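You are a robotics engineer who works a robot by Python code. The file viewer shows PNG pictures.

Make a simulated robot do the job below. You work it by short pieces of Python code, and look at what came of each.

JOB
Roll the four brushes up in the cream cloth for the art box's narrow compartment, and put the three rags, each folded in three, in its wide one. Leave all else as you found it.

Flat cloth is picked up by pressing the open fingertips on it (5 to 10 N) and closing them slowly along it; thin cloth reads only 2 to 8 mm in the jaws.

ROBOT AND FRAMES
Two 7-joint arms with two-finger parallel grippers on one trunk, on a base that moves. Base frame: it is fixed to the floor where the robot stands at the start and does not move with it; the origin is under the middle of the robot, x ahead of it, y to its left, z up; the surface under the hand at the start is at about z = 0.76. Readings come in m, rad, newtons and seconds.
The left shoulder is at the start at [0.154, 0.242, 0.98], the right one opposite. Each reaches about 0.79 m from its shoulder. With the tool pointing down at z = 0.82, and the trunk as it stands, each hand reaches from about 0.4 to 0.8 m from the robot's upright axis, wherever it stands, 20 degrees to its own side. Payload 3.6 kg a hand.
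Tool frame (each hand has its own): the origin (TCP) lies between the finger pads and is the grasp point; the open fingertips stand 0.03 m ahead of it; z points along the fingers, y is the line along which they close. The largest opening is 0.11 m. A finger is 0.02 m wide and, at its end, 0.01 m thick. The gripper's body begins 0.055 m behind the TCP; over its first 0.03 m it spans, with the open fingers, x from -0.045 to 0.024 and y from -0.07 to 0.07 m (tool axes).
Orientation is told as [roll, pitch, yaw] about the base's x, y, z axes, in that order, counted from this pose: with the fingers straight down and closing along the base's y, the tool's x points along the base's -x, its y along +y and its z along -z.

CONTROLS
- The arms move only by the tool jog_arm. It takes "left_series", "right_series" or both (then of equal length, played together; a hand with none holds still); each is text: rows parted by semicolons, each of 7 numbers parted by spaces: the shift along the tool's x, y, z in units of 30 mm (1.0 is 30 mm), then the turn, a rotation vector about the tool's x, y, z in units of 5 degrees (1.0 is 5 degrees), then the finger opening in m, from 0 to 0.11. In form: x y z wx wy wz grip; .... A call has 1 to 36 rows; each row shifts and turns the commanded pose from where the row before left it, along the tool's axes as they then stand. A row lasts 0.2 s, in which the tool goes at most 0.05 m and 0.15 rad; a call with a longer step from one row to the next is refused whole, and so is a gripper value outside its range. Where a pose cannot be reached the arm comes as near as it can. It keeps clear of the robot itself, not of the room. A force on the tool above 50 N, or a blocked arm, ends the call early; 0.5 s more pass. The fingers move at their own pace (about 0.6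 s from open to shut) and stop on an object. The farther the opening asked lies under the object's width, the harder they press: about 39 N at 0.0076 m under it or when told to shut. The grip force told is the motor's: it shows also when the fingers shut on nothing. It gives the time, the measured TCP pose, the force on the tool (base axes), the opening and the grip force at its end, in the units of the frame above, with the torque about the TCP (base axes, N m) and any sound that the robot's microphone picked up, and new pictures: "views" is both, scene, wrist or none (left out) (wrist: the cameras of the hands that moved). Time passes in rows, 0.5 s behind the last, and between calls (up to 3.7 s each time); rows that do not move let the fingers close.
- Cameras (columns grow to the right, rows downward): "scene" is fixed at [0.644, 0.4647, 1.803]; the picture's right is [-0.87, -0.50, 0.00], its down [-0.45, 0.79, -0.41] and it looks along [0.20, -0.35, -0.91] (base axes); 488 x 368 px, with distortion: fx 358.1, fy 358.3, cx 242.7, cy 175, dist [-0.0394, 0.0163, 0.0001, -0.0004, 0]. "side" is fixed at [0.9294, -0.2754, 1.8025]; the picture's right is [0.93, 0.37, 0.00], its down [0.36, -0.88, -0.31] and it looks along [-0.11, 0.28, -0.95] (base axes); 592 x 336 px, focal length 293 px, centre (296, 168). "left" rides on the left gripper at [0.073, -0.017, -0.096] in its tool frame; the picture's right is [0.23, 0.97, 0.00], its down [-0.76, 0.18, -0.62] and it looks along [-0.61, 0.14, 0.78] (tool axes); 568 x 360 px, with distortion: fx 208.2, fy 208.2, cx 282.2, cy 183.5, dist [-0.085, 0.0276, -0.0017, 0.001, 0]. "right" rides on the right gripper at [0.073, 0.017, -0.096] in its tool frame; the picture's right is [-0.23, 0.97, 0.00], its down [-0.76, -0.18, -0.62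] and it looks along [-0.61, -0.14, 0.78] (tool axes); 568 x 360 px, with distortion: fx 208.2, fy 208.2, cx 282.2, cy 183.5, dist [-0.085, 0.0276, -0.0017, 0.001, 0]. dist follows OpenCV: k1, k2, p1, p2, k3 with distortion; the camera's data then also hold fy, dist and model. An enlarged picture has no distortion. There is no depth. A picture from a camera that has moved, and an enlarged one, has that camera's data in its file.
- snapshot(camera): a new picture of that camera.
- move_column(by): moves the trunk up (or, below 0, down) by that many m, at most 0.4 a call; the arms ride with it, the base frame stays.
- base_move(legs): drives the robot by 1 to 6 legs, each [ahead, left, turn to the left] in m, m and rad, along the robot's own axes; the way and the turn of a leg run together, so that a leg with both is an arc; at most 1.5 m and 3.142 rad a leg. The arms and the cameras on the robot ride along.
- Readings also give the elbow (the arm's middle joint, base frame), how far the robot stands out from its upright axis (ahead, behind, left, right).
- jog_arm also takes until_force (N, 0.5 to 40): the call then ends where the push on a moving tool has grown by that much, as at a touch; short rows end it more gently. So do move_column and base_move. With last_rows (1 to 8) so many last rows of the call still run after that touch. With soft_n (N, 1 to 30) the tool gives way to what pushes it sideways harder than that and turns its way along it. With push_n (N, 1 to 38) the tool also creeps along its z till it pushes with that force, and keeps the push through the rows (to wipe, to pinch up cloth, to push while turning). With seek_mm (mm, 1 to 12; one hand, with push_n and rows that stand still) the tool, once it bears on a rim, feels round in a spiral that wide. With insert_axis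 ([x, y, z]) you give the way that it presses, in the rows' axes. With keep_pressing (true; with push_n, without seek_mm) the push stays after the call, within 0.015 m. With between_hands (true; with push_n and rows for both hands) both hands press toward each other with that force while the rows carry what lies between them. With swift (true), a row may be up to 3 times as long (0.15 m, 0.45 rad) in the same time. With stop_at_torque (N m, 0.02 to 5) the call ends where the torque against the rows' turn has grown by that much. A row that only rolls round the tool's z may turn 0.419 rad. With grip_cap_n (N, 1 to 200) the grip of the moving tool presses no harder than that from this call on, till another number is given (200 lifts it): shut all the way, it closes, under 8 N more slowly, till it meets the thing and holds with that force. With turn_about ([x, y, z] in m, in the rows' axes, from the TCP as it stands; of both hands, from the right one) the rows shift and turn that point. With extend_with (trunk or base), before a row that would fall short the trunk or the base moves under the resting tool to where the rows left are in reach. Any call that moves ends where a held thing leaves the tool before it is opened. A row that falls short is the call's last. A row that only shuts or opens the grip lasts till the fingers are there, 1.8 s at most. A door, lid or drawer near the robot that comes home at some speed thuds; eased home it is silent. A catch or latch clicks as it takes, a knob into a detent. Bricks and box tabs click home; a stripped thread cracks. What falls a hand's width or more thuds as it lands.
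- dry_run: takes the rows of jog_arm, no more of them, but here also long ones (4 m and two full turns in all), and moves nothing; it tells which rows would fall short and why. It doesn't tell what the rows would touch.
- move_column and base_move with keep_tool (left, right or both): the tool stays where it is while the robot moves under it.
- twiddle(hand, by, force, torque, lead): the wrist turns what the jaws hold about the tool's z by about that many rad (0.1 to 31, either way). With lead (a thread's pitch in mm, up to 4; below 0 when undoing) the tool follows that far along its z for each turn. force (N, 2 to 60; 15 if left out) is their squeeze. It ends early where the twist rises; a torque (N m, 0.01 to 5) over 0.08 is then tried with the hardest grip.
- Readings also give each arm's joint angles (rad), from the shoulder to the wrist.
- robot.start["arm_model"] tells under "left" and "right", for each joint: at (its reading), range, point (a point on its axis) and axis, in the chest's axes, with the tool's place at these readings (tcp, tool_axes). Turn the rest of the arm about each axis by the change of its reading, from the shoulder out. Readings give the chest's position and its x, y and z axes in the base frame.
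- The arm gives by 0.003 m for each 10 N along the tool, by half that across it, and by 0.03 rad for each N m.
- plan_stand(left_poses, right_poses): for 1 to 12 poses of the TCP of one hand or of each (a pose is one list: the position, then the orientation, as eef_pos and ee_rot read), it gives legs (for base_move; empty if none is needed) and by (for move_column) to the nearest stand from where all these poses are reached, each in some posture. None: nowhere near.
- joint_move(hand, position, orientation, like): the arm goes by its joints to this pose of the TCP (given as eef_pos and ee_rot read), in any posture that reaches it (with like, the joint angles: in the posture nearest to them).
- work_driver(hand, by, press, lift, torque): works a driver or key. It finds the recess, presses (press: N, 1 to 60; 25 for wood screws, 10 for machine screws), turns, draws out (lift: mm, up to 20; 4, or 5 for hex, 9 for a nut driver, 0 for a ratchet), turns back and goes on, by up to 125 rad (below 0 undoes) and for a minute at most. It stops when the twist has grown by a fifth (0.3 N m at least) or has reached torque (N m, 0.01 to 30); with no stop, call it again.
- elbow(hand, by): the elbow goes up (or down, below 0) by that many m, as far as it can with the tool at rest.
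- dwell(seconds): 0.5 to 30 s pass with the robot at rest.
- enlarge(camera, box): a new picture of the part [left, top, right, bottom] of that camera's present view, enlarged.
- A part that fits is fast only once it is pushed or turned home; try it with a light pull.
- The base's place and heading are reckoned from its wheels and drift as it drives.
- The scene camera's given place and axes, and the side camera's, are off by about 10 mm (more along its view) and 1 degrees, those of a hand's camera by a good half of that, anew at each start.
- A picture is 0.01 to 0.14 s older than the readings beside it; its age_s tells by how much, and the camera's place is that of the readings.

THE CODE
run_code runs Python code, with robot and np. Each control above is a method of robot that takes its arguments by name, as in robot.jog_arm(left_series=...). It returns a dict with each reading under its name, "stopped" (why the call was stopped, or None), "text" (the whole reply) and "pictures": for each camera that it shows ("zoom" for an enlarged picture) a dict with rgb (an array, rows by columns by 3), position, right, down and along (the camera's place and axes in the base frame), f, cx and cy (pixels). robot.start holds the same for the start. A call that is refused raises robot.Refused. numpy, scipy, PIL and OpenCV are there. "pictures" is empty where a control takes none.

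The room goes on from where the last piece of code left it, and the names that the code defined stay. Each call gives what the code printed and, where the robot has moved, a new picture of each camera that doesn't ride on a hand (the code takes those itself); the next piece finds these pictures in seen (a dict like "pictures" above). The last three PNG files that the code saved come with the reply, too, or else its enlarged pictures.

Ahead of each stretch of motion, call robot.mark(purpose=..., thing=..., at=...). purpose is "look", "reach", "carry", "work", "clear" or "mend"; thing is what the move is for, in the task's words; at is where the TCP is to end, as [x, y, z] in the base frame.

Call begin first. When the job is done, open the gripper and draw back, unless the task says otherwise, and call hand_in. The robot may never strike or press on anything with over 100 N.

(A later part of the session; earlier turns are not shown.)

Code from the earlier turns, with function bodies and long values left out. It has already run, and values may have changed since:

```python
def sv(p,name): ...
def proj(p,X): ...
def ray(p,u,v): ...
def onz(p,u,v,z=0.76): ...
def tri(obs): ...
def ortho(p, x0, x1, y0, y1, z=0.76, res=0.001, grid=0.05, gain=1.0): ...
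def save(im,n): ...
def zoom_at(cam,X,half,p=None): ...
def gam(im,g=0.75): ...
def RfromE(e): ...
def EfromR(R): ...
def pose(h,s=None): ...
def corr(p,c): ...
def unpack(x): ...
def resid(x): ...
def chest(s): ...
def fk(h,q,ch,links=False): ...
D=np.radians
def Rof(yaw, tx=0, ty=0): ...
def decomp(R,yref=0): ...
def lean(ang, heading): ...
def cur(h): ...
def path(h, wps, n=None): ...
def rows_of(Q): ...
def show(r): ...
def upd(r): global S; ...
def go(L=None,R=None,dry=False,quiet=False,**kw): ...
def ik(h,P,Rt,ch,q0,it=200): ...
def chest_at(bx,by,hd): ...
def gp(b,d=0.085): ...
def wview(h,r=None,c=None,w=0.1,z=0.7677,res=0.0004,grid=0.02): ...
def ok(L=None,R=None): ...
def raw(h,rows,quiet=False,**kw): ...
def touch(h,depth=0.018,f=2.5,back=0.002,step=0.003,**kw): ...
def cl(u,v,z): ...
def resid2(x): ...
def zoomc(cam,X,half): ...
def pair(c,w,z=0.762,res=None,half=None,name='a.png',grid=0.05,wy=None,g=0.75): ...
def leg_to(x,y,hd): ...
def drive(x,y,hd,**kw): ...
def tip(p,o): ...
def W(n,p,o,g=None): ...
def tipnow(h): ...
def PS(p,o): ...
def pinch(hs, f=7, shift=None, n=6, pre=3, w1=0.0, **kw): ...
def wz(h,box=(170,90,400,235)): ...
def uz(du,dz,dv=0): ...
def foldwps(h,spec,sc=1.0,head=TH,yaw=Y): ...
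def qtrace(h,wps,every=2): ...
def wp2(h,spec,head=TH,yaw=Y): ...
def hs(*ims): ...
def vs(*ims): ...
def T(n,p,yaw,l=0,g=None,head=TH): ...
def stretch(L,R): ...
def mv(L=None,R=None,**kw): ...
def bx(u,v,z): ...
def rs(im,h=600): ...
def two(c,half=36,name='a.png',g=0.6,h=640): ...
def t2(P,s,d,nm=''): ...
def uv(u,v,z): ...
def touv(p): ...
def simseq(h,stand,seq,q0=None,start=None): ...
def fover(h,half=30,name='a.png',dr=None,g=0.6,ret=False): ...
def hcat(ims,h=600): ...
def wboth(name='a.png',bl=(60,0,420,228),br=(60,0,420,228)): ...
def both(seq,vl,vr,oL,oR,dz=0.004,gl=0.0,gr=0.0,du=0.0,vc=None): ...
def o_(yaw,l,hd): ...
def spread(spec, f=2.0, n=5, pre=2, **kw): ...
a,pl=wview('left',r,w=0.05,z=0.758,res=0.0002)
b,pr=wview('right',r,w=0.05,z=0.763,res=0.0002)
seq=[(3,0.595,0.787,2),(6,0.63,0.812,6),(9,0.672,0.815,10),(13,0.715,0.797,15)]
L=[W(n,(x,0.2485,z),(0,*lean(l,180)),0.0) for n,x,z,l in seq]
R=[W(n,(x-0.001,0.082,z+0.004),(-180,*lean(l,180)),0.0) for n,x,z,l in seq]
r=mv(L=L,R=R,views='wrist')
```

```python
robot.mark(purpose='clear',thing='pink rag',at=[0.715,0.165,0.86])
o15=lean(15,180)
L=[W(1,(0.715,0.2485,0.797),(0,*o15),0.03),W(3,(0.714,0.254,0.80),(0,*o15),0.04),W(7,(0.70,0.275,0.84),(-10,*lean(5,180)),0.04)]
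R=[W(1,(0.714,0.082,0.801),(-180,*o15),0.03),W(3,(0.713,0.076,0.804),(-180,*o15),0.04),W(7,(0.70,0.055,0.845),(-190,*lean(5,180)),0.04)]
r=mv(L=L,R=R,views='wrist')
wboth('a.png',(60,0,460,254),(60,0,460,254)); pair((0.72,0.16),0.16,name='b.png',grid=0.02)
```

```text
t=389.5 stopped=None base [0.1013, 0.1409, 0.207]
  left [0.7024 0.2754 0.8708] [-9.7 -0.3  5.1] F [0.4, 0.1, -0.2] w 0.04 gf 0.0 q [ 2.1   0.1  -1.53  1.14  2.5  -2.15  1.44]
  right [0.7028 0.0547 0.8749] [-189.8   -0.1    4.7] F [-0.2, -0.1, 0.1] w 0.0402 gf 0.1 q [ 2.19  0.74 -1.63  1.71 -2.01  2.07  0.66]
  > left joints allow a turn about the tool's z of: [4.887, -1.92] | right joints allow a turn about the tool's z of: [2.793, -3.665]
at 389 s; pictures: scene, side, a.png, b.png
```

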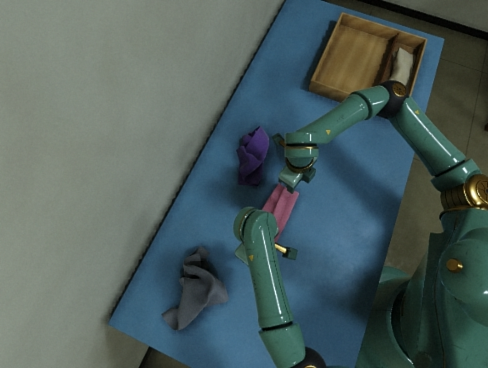

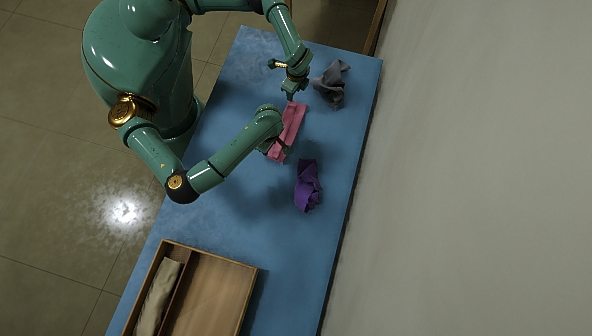

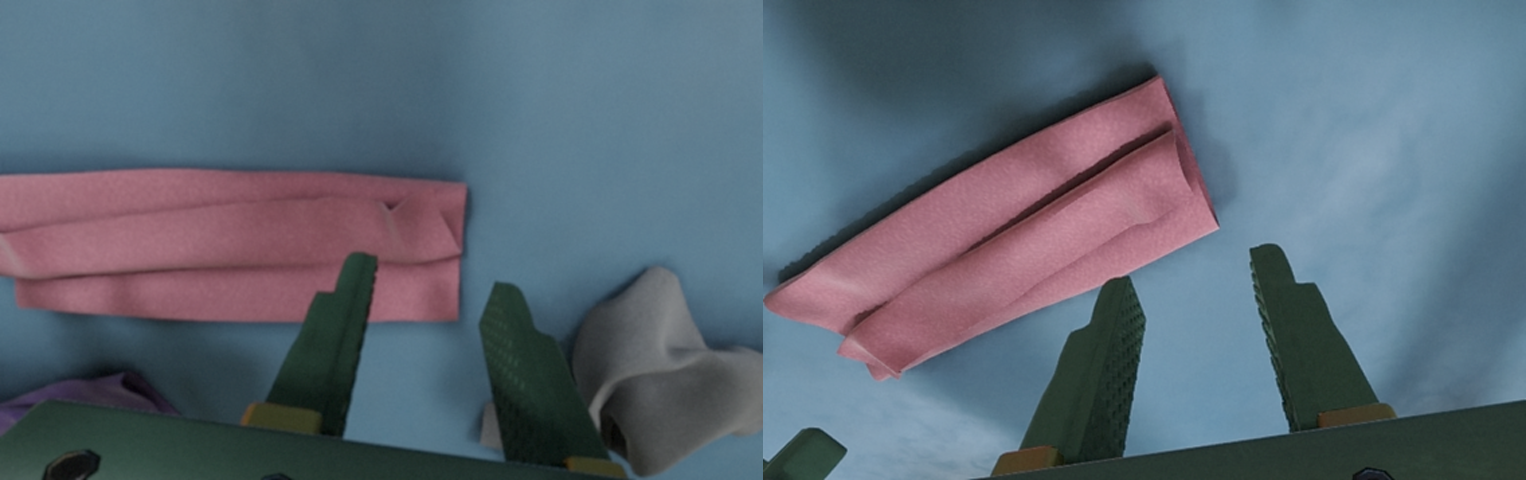

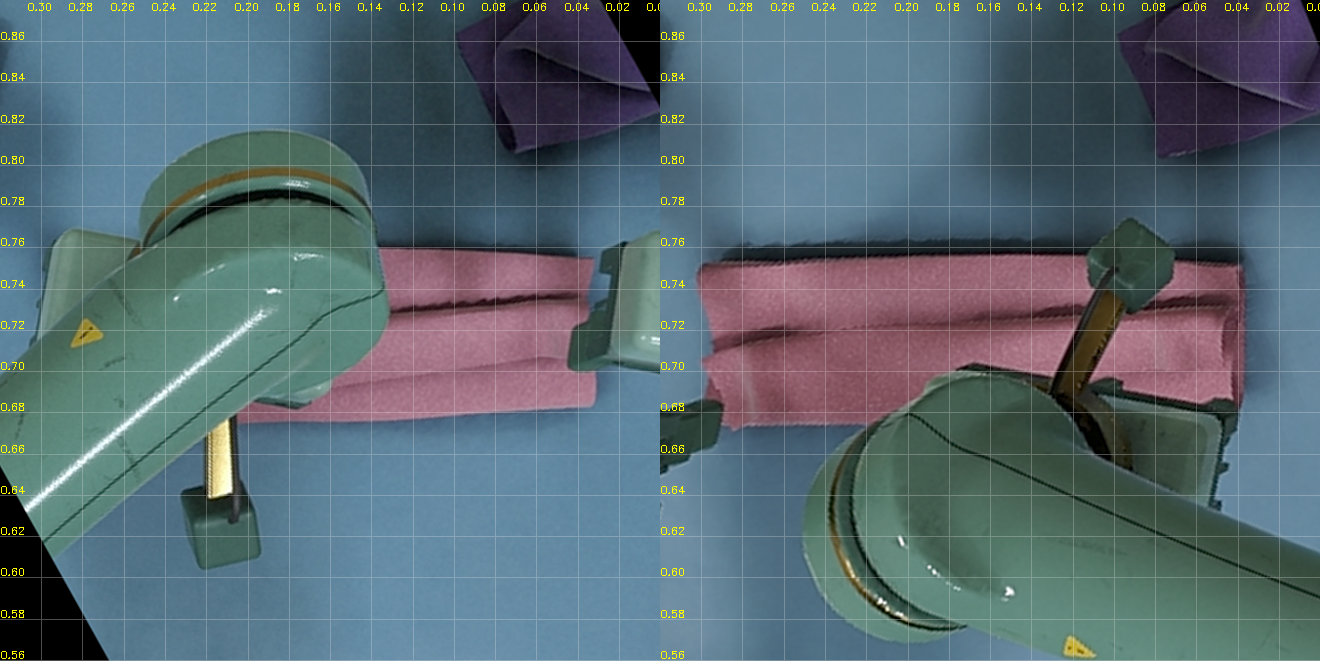

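```python
zl=robot.enlarge(camera='left',box=[210,70,330,190])['pictures']['zoom']; zr=robot.enlarge(camera='right',box=[190,20,330,150])['pictures']['zoom']
save(hcat([gam(zl['rgb']),gam(zr['rgb'])],600),'a.png')
H1=two([0.715,0.06,0.768],26,'b.png',g=0.55); H2=two([0.71,0.26,0.768],26,'c.png',g=0.55)
```

```text
at 389 s; pictures: a.png, b.png, c.png
```

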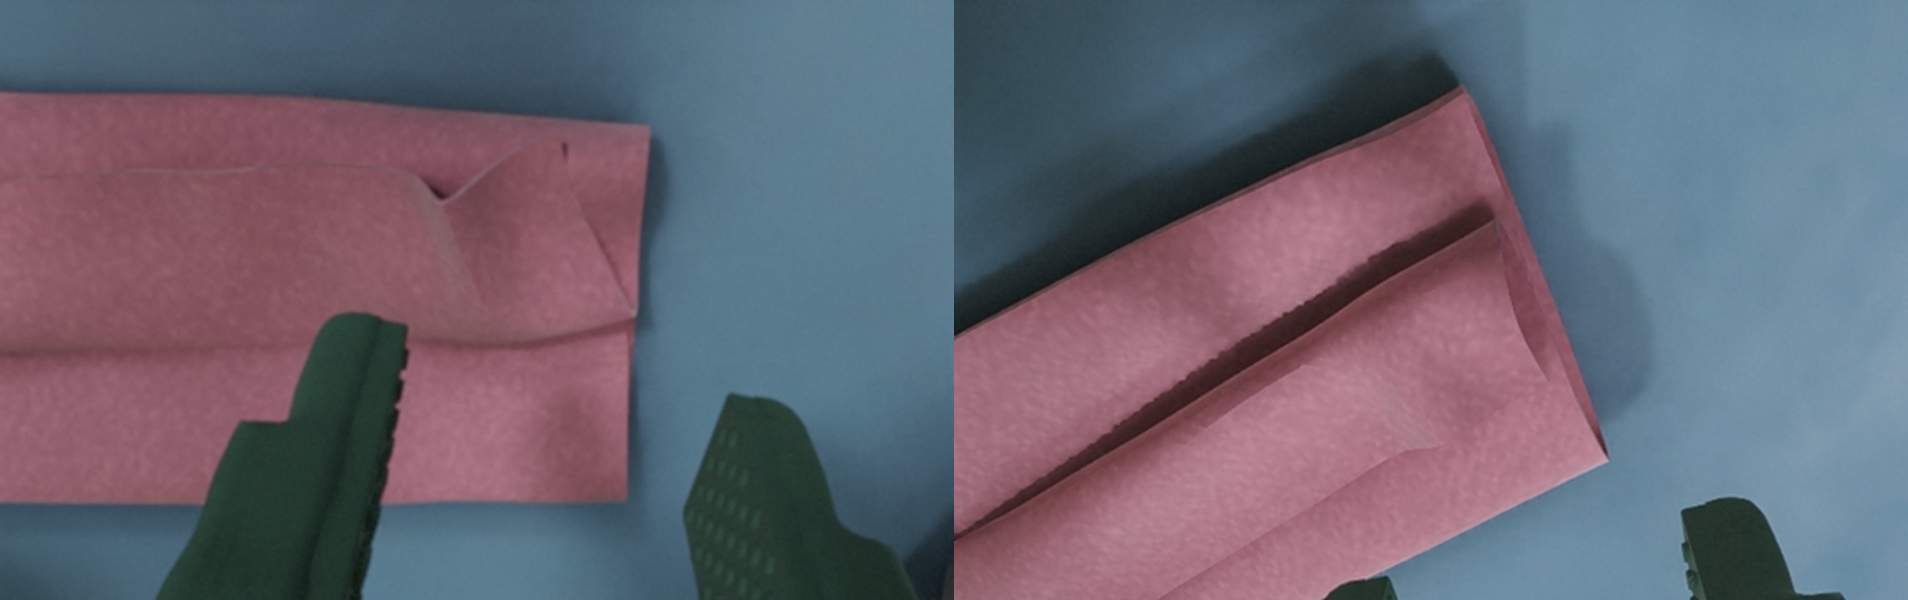

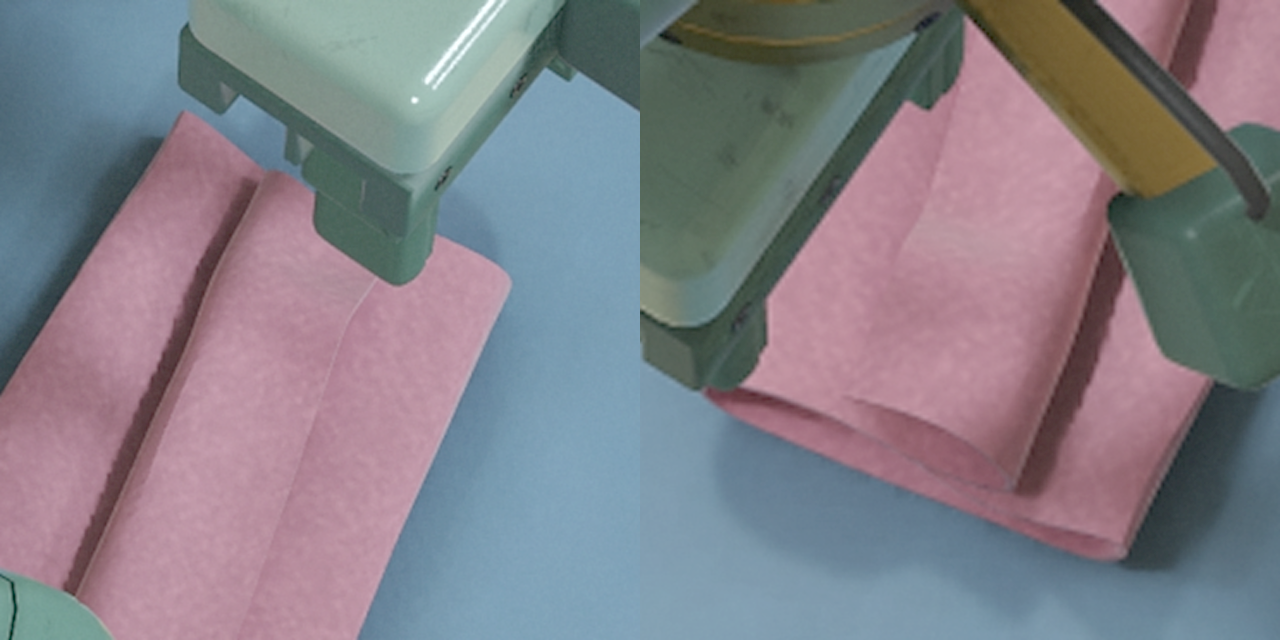

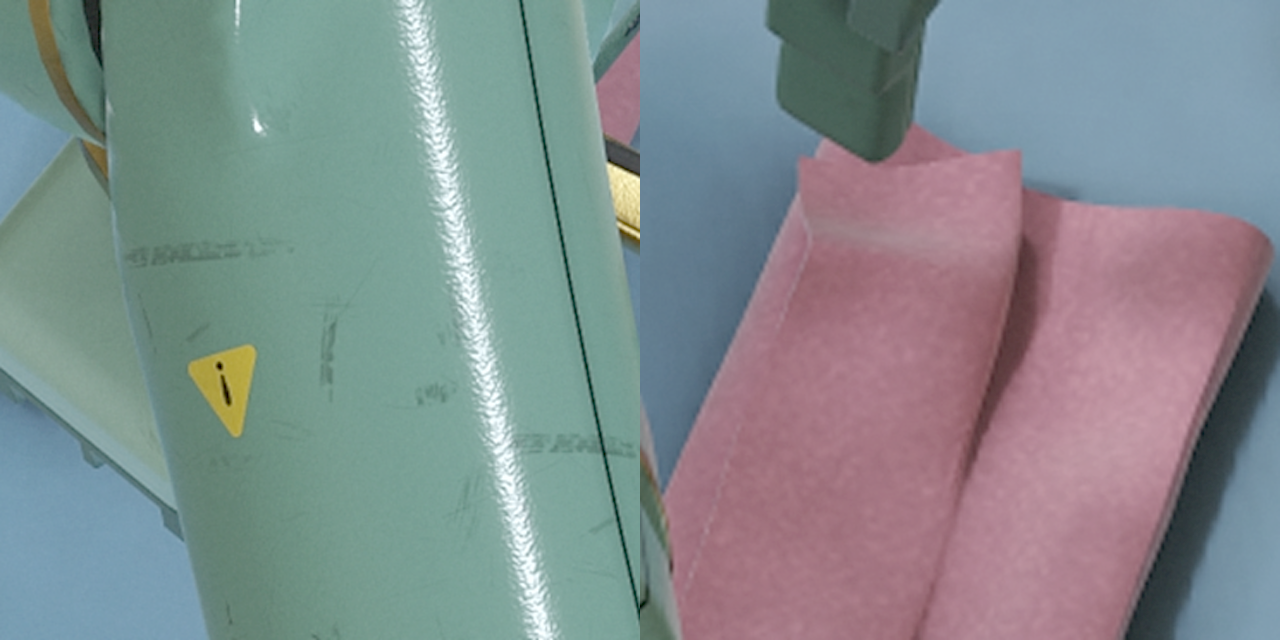

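```python
robot.mark(purpose='mend',thing='pink rag',at=[0.775,0.165,0.80])
L=[W(4,(0.696,0.247,0.795),(4,0,0),0.056),W(7,(0.696,0.245,0.7665),(4,0,0),0.056),W(8,(0.698,0.245,0.7655),(4,0,0),0.056),W(12,(0.728,0.247,0.7655),(4,0,0),0.056)]
R=[W(4,(0.710,0.080,0.80),(-176,0,0),0.056),W(7,(0.710,0.083,0.7705),(-176,0,0),0.056),W(8,(0.712,0.083,0.7695),(-176,0,0),0.056),W(12,(0.742,0.085,0.7695),(-176,0,0),0.056)]
r=mv(L=L,R=R,views='wrist')
wboth('a.png',(100,20,460,248),(100,20,460,248)); pair((0.72,0.16),0.16,name='b.png',grid=0.02)
```

```text
t=392.4 stopped=None base [0.1013, 0.1409, 0.207]
  left [0.728  0.2469 0.7951] [3.9 0.2 0.3] F [0.0, -0.3, -0.2] w 0.057 gf 0.0 q [ 1.97  0.   -1.58  1.06  2.21 -1.92  1.54]
  right [0.7419 0.0848 0.7992] [-176.3    0.1    0.4] F [-0.5, -0.2, 1.4] w 0.0543 gf 0.0 q [ 2.04  0.63 -1.67  1.58 -2.08  1.85  0.51]
  > left joints allow a turn about the tool's z of: [4.887, -1.92] | right joints allow a turn about the tool's z of: [2.793, -3.491]
at 392 s; pictures: scene, side, a.png, b.png
```

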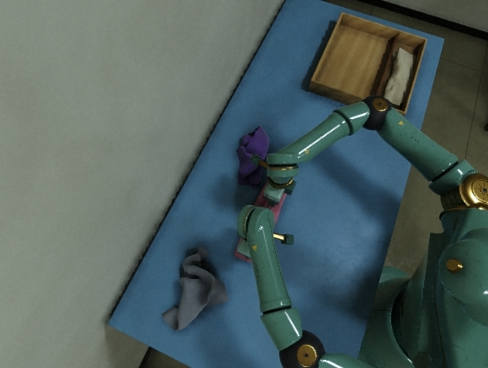

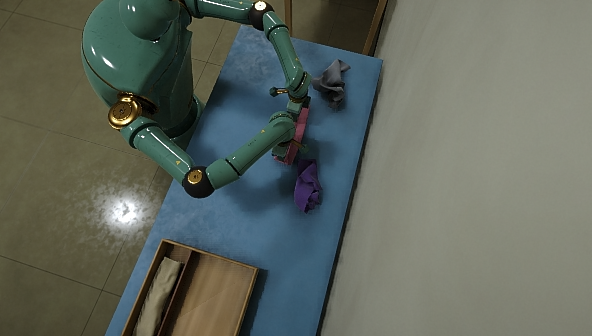

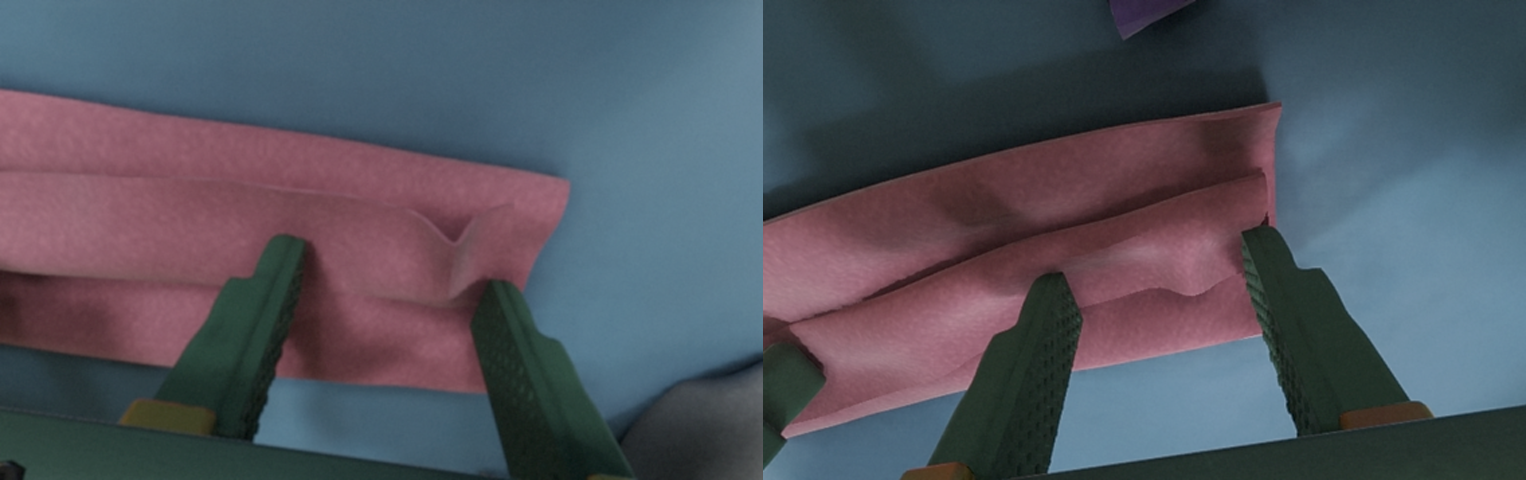

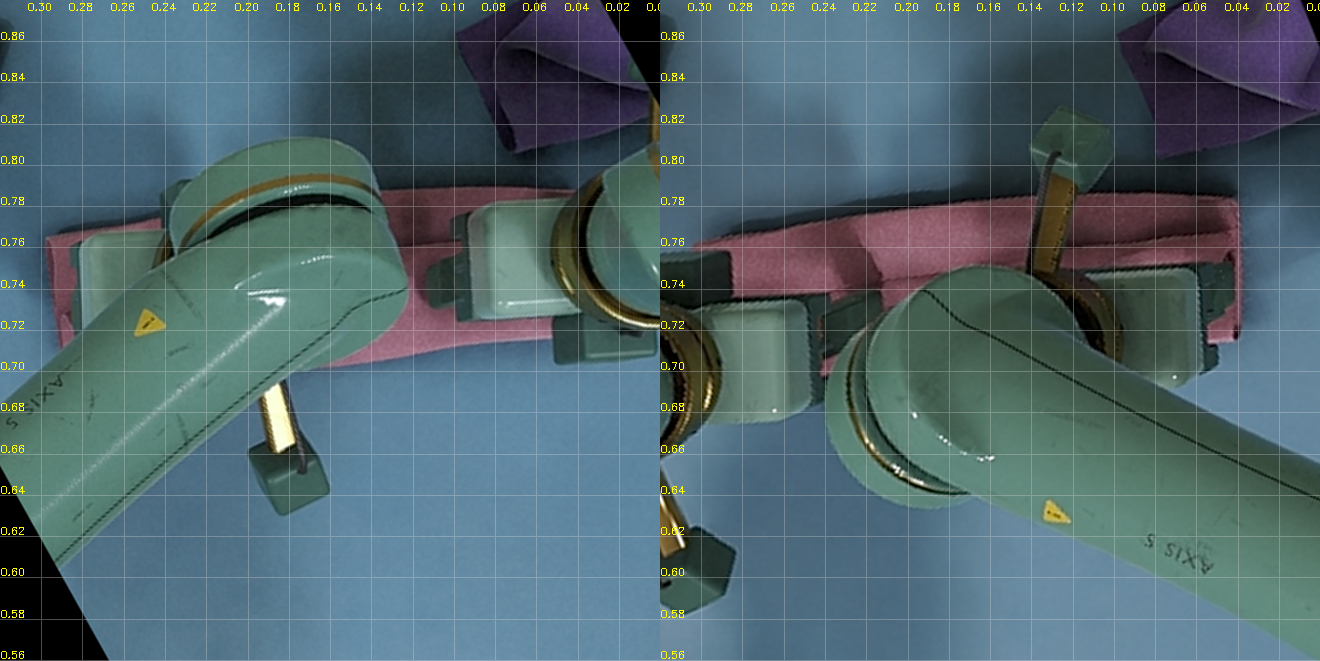

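```python
robot.mark(purpose='mend',thing='pink rag',at=[0.705,0.165,0.80])
L=[W(2,(0.728,0.25,0.785),(2,0,0),0.05),W(5,(0.715,0.28,0.80),(-20,0,0),0.02),W(10,(0.70,0.275,0.80),(-60,0,0),0.004),W(14,(0.695,0.245,0.795),(-80,0,0),0.004)]
R=[W(2,(0.742,0.082,0.79),(-178,0,0),0.05),W(5,(0.735,0.05,0.805),(-200,0,0),0.02),W(10,(0.725,0.055,0.805),(-242,0,0),0.004),W(14,(0.72,0.085,0.80),(-264,0,0),0.004)]
r=mv(L=L,R=R,views='wrist')
a,pl=wview('left',r,c=(0.72,0.24),w=0.07,z=0.768,res=0.00025); b,pr=wview('right',r,c=(0.74,0.09),w=0.07,z=0.772,res=0.00025)
save(hcat([a,b]),'a.png'); pair((0.73,0.16),0.16,name='b.png',grid=0.02,z=0.768)
```

```text
t=396.0 stopped=None base [0.1013, 0.1409, 0.207]
  left [0.6949 0.2447 0.8245] [-80.    0.   -0.1] F [0.4, 0.3, 0.1] w 0.0032 gf 0.0 q [ 1.88  0.07 -1.33  1.28  2.2  -2.21  0.37]
  right [0.7199 0.0856 0.8303] [-263.9   -0.2   -0.1] F [-0.2, -0.3, 0.0] w 0.0046 gf 0.0 q [ 1.97  0.65 -1.46  1.68 -2.26  2.08  2.  ]
  > left joints allow a turn about the tool's z of: [3.665, -3.316] | right joints allow a turn about the tool's z of: [1.396, -5.061]
at 396 s; pictures: scene, side, a.png, b.png
```

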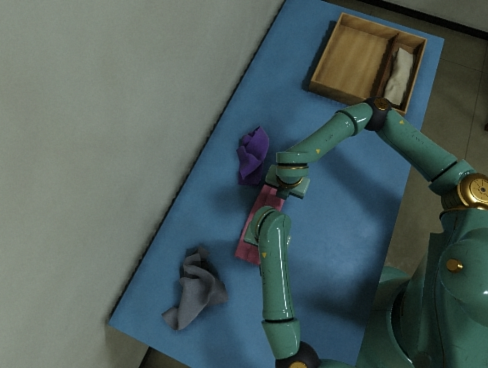

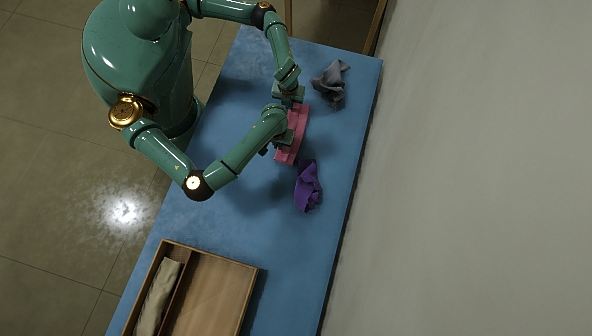

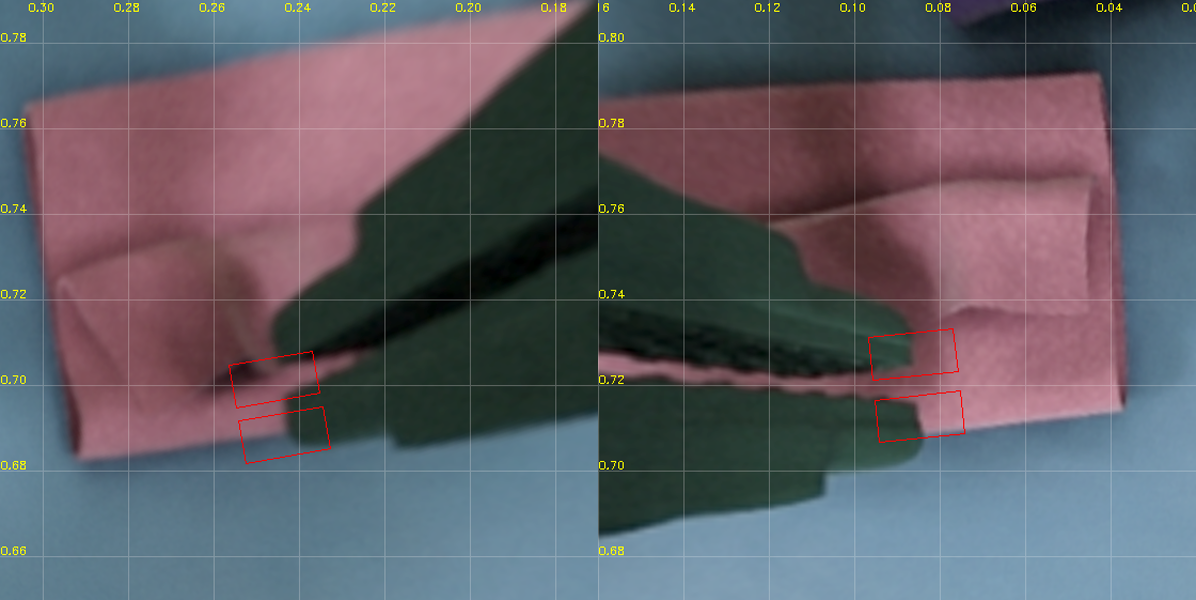

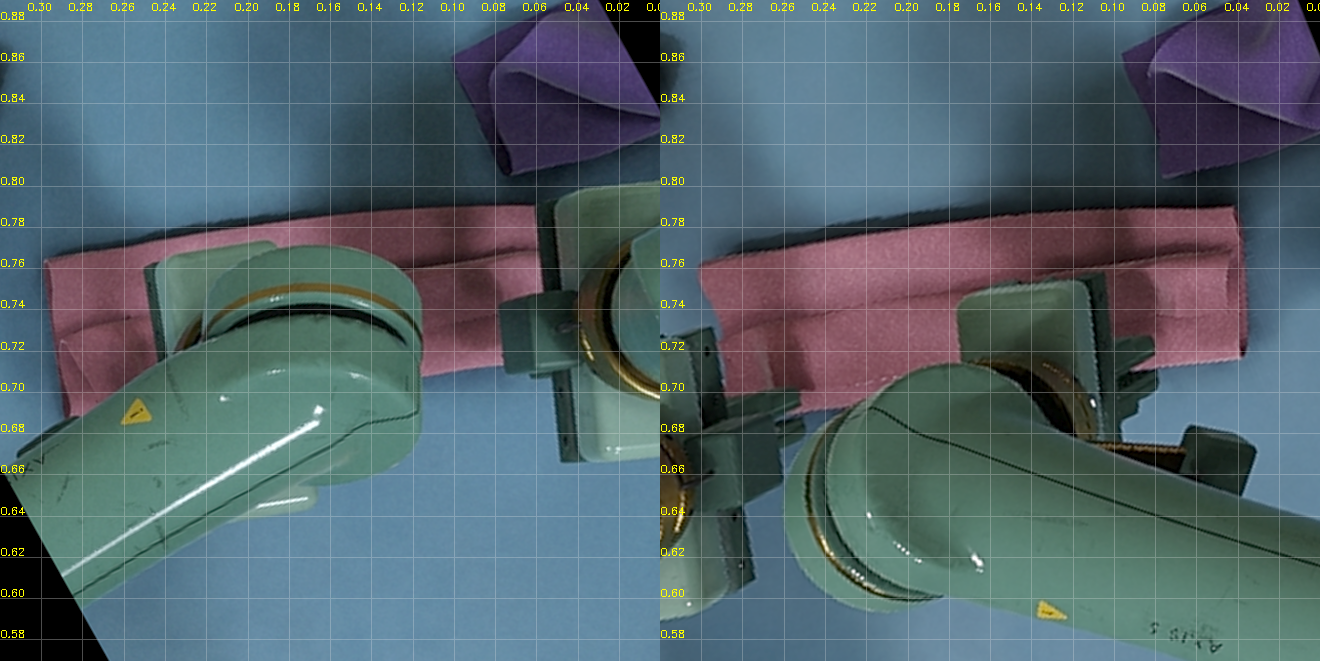

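```python
def stroke_wps(c,hd,yaw,z,g0,g1,n,delta=0.002,n0=0):
    # pin finger fixed at c - e*(g0/2+0.007); hd: heading of stroke
    e=np.array([np.cos(D(hd)),np.sin(D(hd)),0]); pin=np.r_[c,z]-e*(g0/2+0.007); out=[]
    for i in range(n+1):
        g=g0+(g1-g0)*i/n; a=np.arcsin(delta/(g+0.014))
        ctr=pin+(g/2+0.007)*(e*np.cos(a)+np.array([0,0,np.sin(a)]))
        out.append(W(n0+i,ctr,(yaw,*lean(np.degrees(a),hd)),g))
    return out
sl=stroke_wps((0.7005,0.236),9,-81,0.7665,0.003,0.076,12); sr=stroke_wps((0.727,0.10),6,-264,0.7715,0.003,0.072,12)
r=mv(L=[(5,*sl[0][1:])],R=[(5,*sr[0][1:])],views='wrist')
wboth('a.png',(170,70,410,222),(170,70,410,222))
print(ok(L=sl[1:],R=sr[1:]))
```

```text
t=397.5 stopped=None base [0.1013, 0.1409, 0.207]
  left [0.6968 0.2362 0.7978] [-80.8   0.9  -6.9] F [0.0, 0.0, 0.1] w 0.0032 gf 0.1 q [ 1.78  0.07 -1.31  1.38  1.98 -2.15  0.37]
  right [0.723  0.0994 0.8018] [-263.9    0.7   -6.8] F [-0.1, -0.1, 0.0] w 0.0046 gf 0.0 q [ 1.9   0.65 -1.46  1.76 -2.37  1.97  2.12]
  > left joints allow a turn about the tool's z of: [3.665, -3.316] | right joints allow a turn about the tool's z of: [1.222, -5.236]
True
at 397 s; pictures: scene, side, a.png
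```

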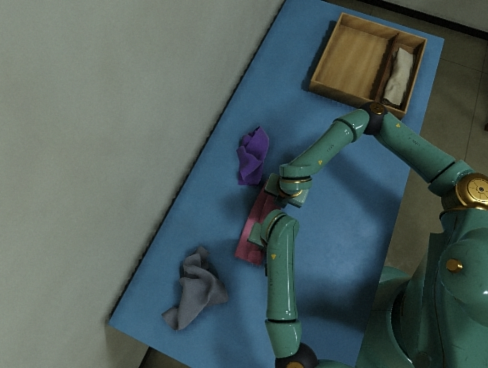

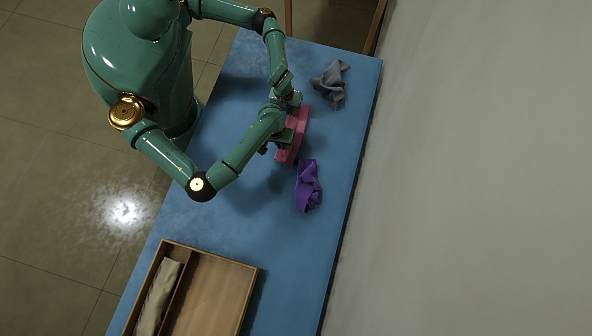

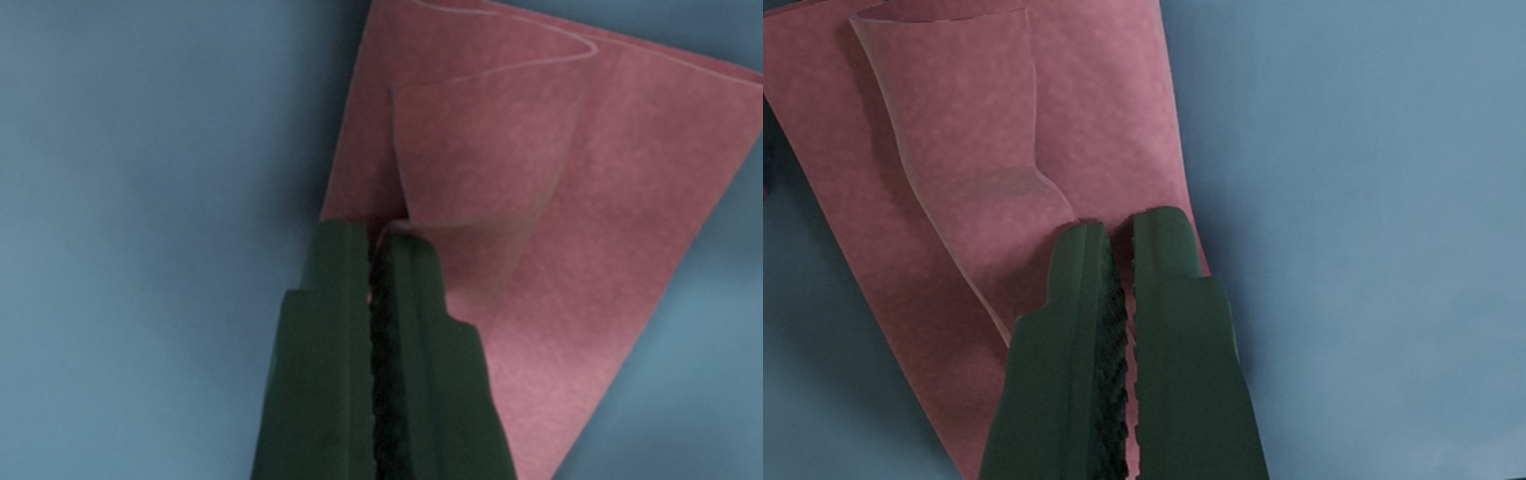

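```python
L=[(3+i,*w[1:]) for i,w in enumerate(sl)]; R=[(3+i,*w[1:]) for i,w in enumerate(sr)]
r=go(L=L,R=R,push_n=3,views='wrist')
wboth('a.png',(100,20,460,248),(100,20,460,248)); pair((0.74,0.16),0.16,name='b.png',grid=0.02,z=0.768)
```

```text
t=400.9 stopped=None base [0.1013, 0.1409, 0.207]
  left [0.7366 0.241  0.7887] [-81.3   0.1  -1.4] F [-1.1, -1.1, 1.3] w 0.0764 gf 0.1 q [ 1.79 -0.05 -1.26  1.02  1.98 -2.15  0.13]
  right [0.761  0.1041 0.7964] [-264.1    0.3   -1.2] F [-0.3, 0.9, 2.1] w 0.0718 gf 0.3 q [ 1.91  0.55 -1.48  1.48 -2.29  1.98  1.94]
  > left joints allow a turn about the tool's z of: [3.316, -3.316] | right joints allow a turn about the tool's z of: [1.396, -5.061]
at 401 s; pictures: scene, side, a.png, b.png
```

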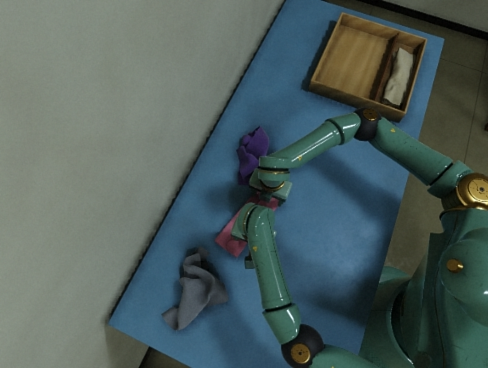

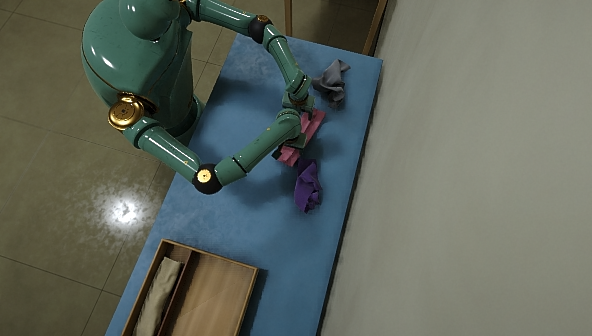

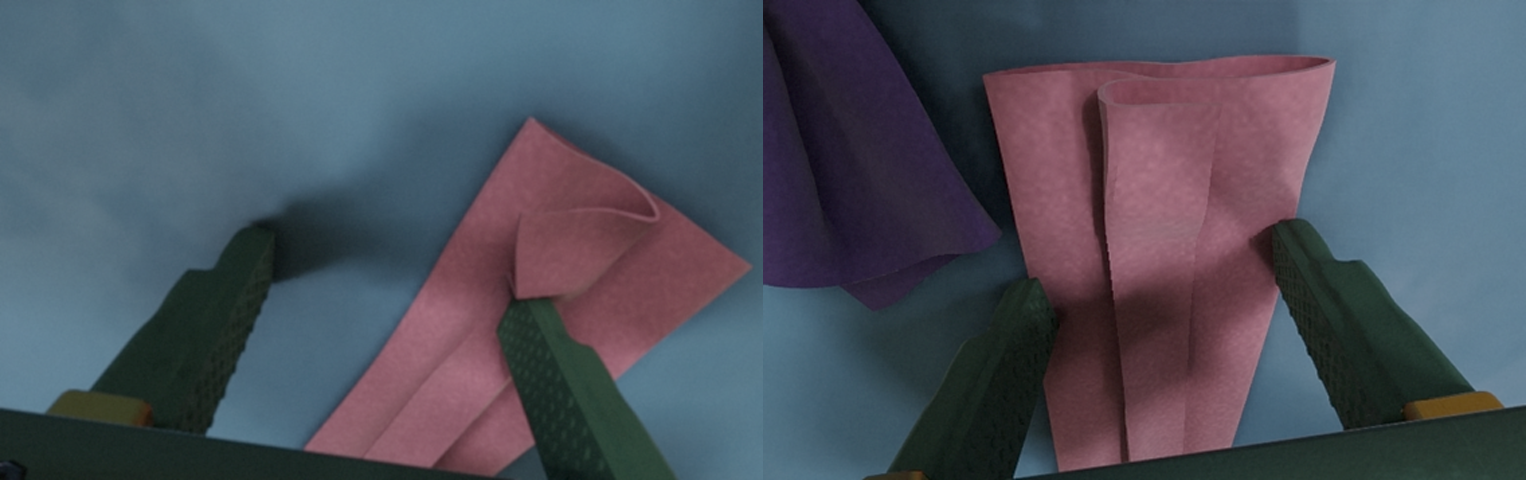

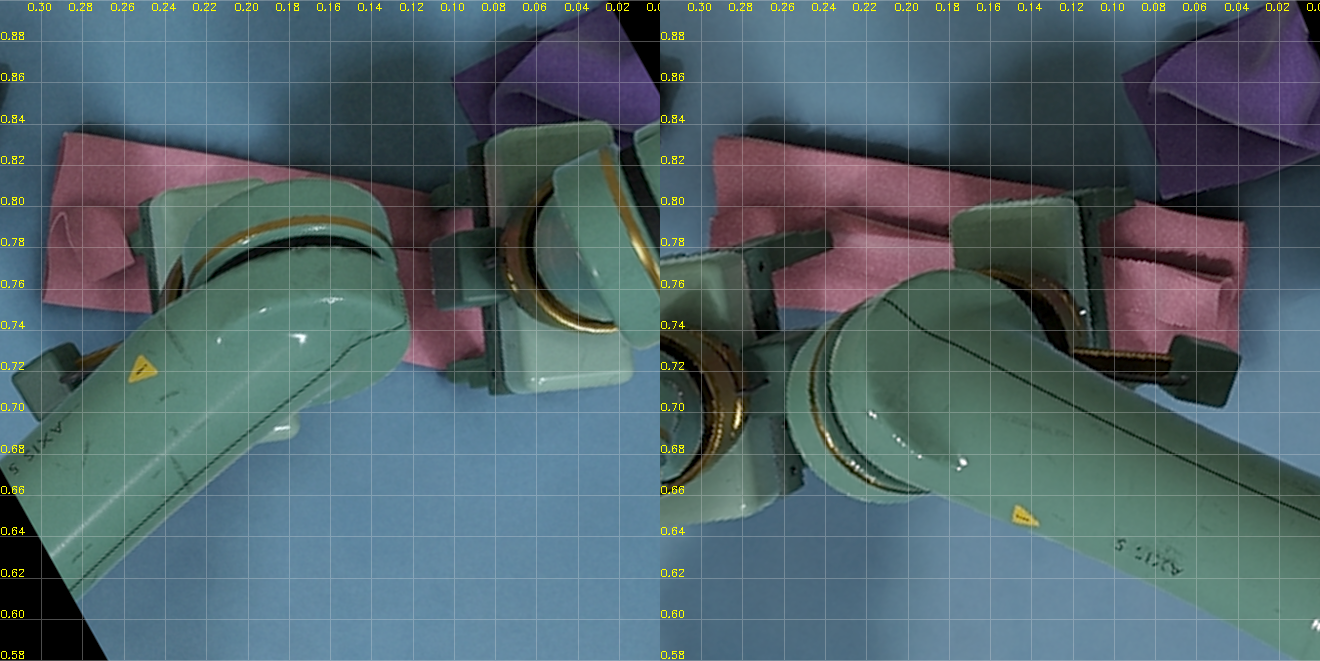

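```python
robot.mark(purpose='mend',thing='pink rag',at=[0.73,0.165,0.80])
tl,tr=tipnow('left'),tipnow('right')
L=[W(3,tl+[0,0.003,0.03],(-80,0,0),0.07),W(6,(0.735,0.285,0.80),(-62,0,0),0.04),W(11,(0.74,0.29,0.80),(-22,0,0),0.034),W(14,(0.745,0.27,0.795),(-8,0,0),0.034)]
R=[W(3,tr+[0,-0.003,0.03],(-263,0,0),0.07),W(6,(0.735,0.06,0.81),(-245,0,0),0.04),W(11,(0.715,0.05,0.805),(-203,0,0),0.034),W(14,(0.712,0.065,0.80),(-188,0,0),0.034)]
r=mv(L=L,R=R,views='wrist')
a,pl=wview('left',r,c=(0.76,0.26),w=0.06,z=0.764,res=0.0002); b,pr=wview('right',r,c=(0.735,0.075),w=0.06,z=0.768,res=0.0002)
save(hcat([a,b]),'a.png'); pair((0.76,0.16),0.16,name='b.png',grid=0.02,z=0.765)
```

```text
t=404.4 stopped=None base [0.1013, 0.1409, 0.207]
  left [0.7461 0.2703 0.8238] [-7.8  0.2  0.3] F [0.2, 0.1, -0.2] w 0.0335 gf 0.1 q [ 1.98  0.   -1.48  0.96  2.23 -2.04  1.3 ]
  right [0.7129 0.0648 0.8292] [-187.9   -0.1   -0.2] F [0.1, 0.0, -0.2] w 0.034 gf 0.0 q [ 2.09  0.73 -1.63  1.75 -2.1   1.93  0.74]
  > left joints allow a turn about the tool's z of: [4.538, -2.094] | right joints allow a turn about the tool's z of: [2.618, -3.84]
at 404 s; pictures: scene, side, a.png, b.png
```

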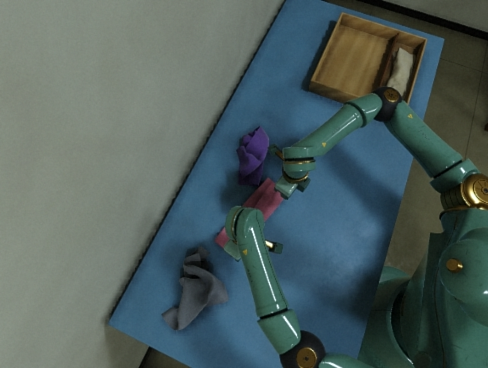

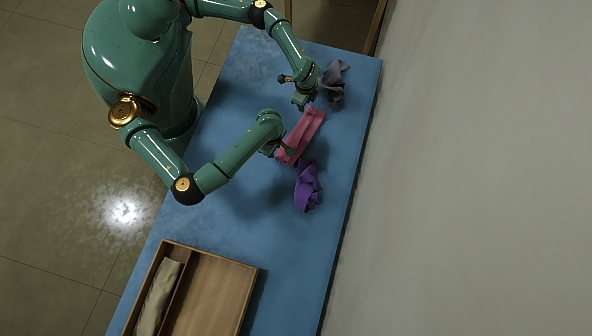

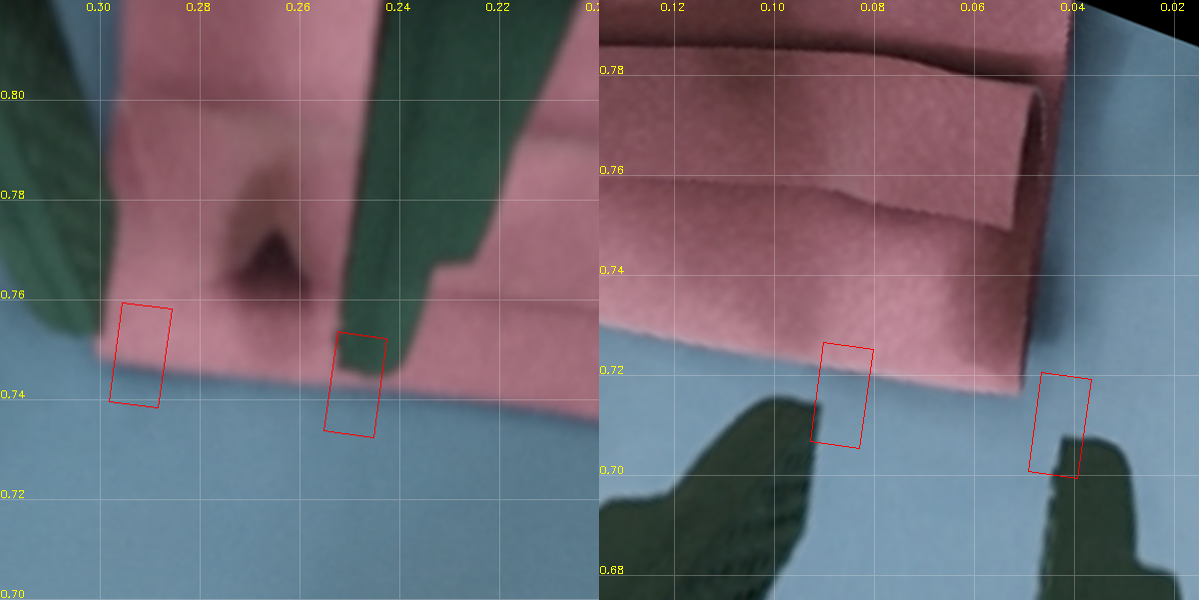

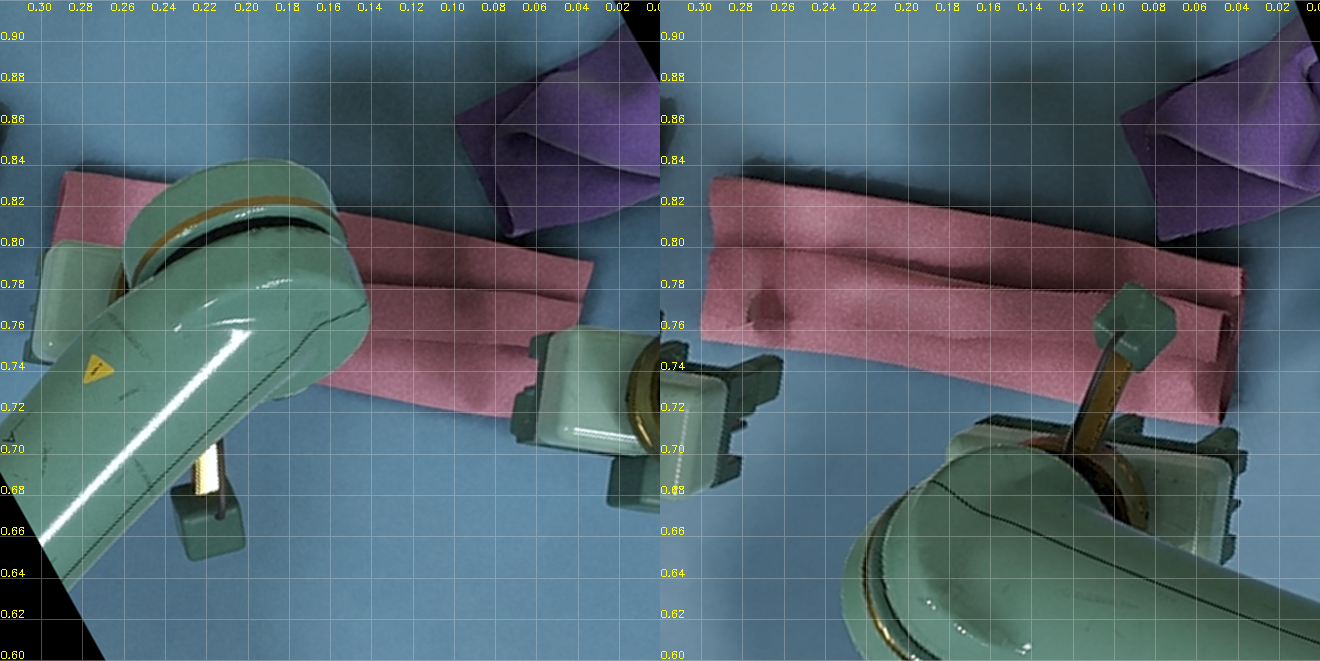

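```python
r=mv(L=[W(5,(0.748,0.2715,0.765),(-6.5,0,0),0.034)],R=[W(2,(0.721,0.076,0.79),(-189,0,0),0.034),W(5,(0.7236,0.0785,0.769),(-190,0,0),0.034)],views='wrist')
wboth('a.png',(170,70,410,222),(170,70,410,222))
e=np.array([0.14,0.99])
r=pinch(['left','right'],f=7,pre=4,n=9,shift={'left':-e*0.015,'right':e*0.015})
wboth('b.png',(170,70,410,222),(170,70,410,222))
```

```text
t=405.8 stopped=None base [0.1013, 0.1409, 0.207]
  left [0.7472 0.2717 0.7953] [-6.5 -0.1  0. ] F [0.3, 0.3, 0.0] w 0.0335 gf 0.1 q [ 1.93  0.01 -1.49  0.97  2.15 -1.98  1.28]
  right [0.7233 0.0783 0.799 ] [-190.1    0.1   -0.3] F [0.0, -0.2, 0.0] w 0.034 gf 0.0 q [ 2.02  0.68 -1.63  1.69 -2.13  1.87  0.8 ]
  > left joints allow a turn about the tool's z of: [4.538, -2.094] | right joints allow a turn about the tool's z of: [2.618, -3.84]
t=408.9 stopped=None base [0.1013, 0.1409, 0.207]
  left [0.7456 0.2569 0.7884] [-6.5  0.3 -0.3] F [1.1, 1.2, 7.0] w 0.0022 gf 38.5 q [ 1.92 -0.03 -1.5   0.95  2.13 -1.96  1.29]
  right [0.7248 0.093  0.7953] [-190.4   -0.1   -0. ] F [-0.8, -2.1, 7.8] w 0.0024 gf 7.3 q [ 2.01  0.63 -1.63  1.65 -2.13  1.87  0.81]
  > left joints allow a turn about the tool's z of: [4.363, -2.094] | right joints allow a turn about the tool's z of: [2.618, -3.84]
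at 409 s; pictures: scene, side, a.png, b.png
```

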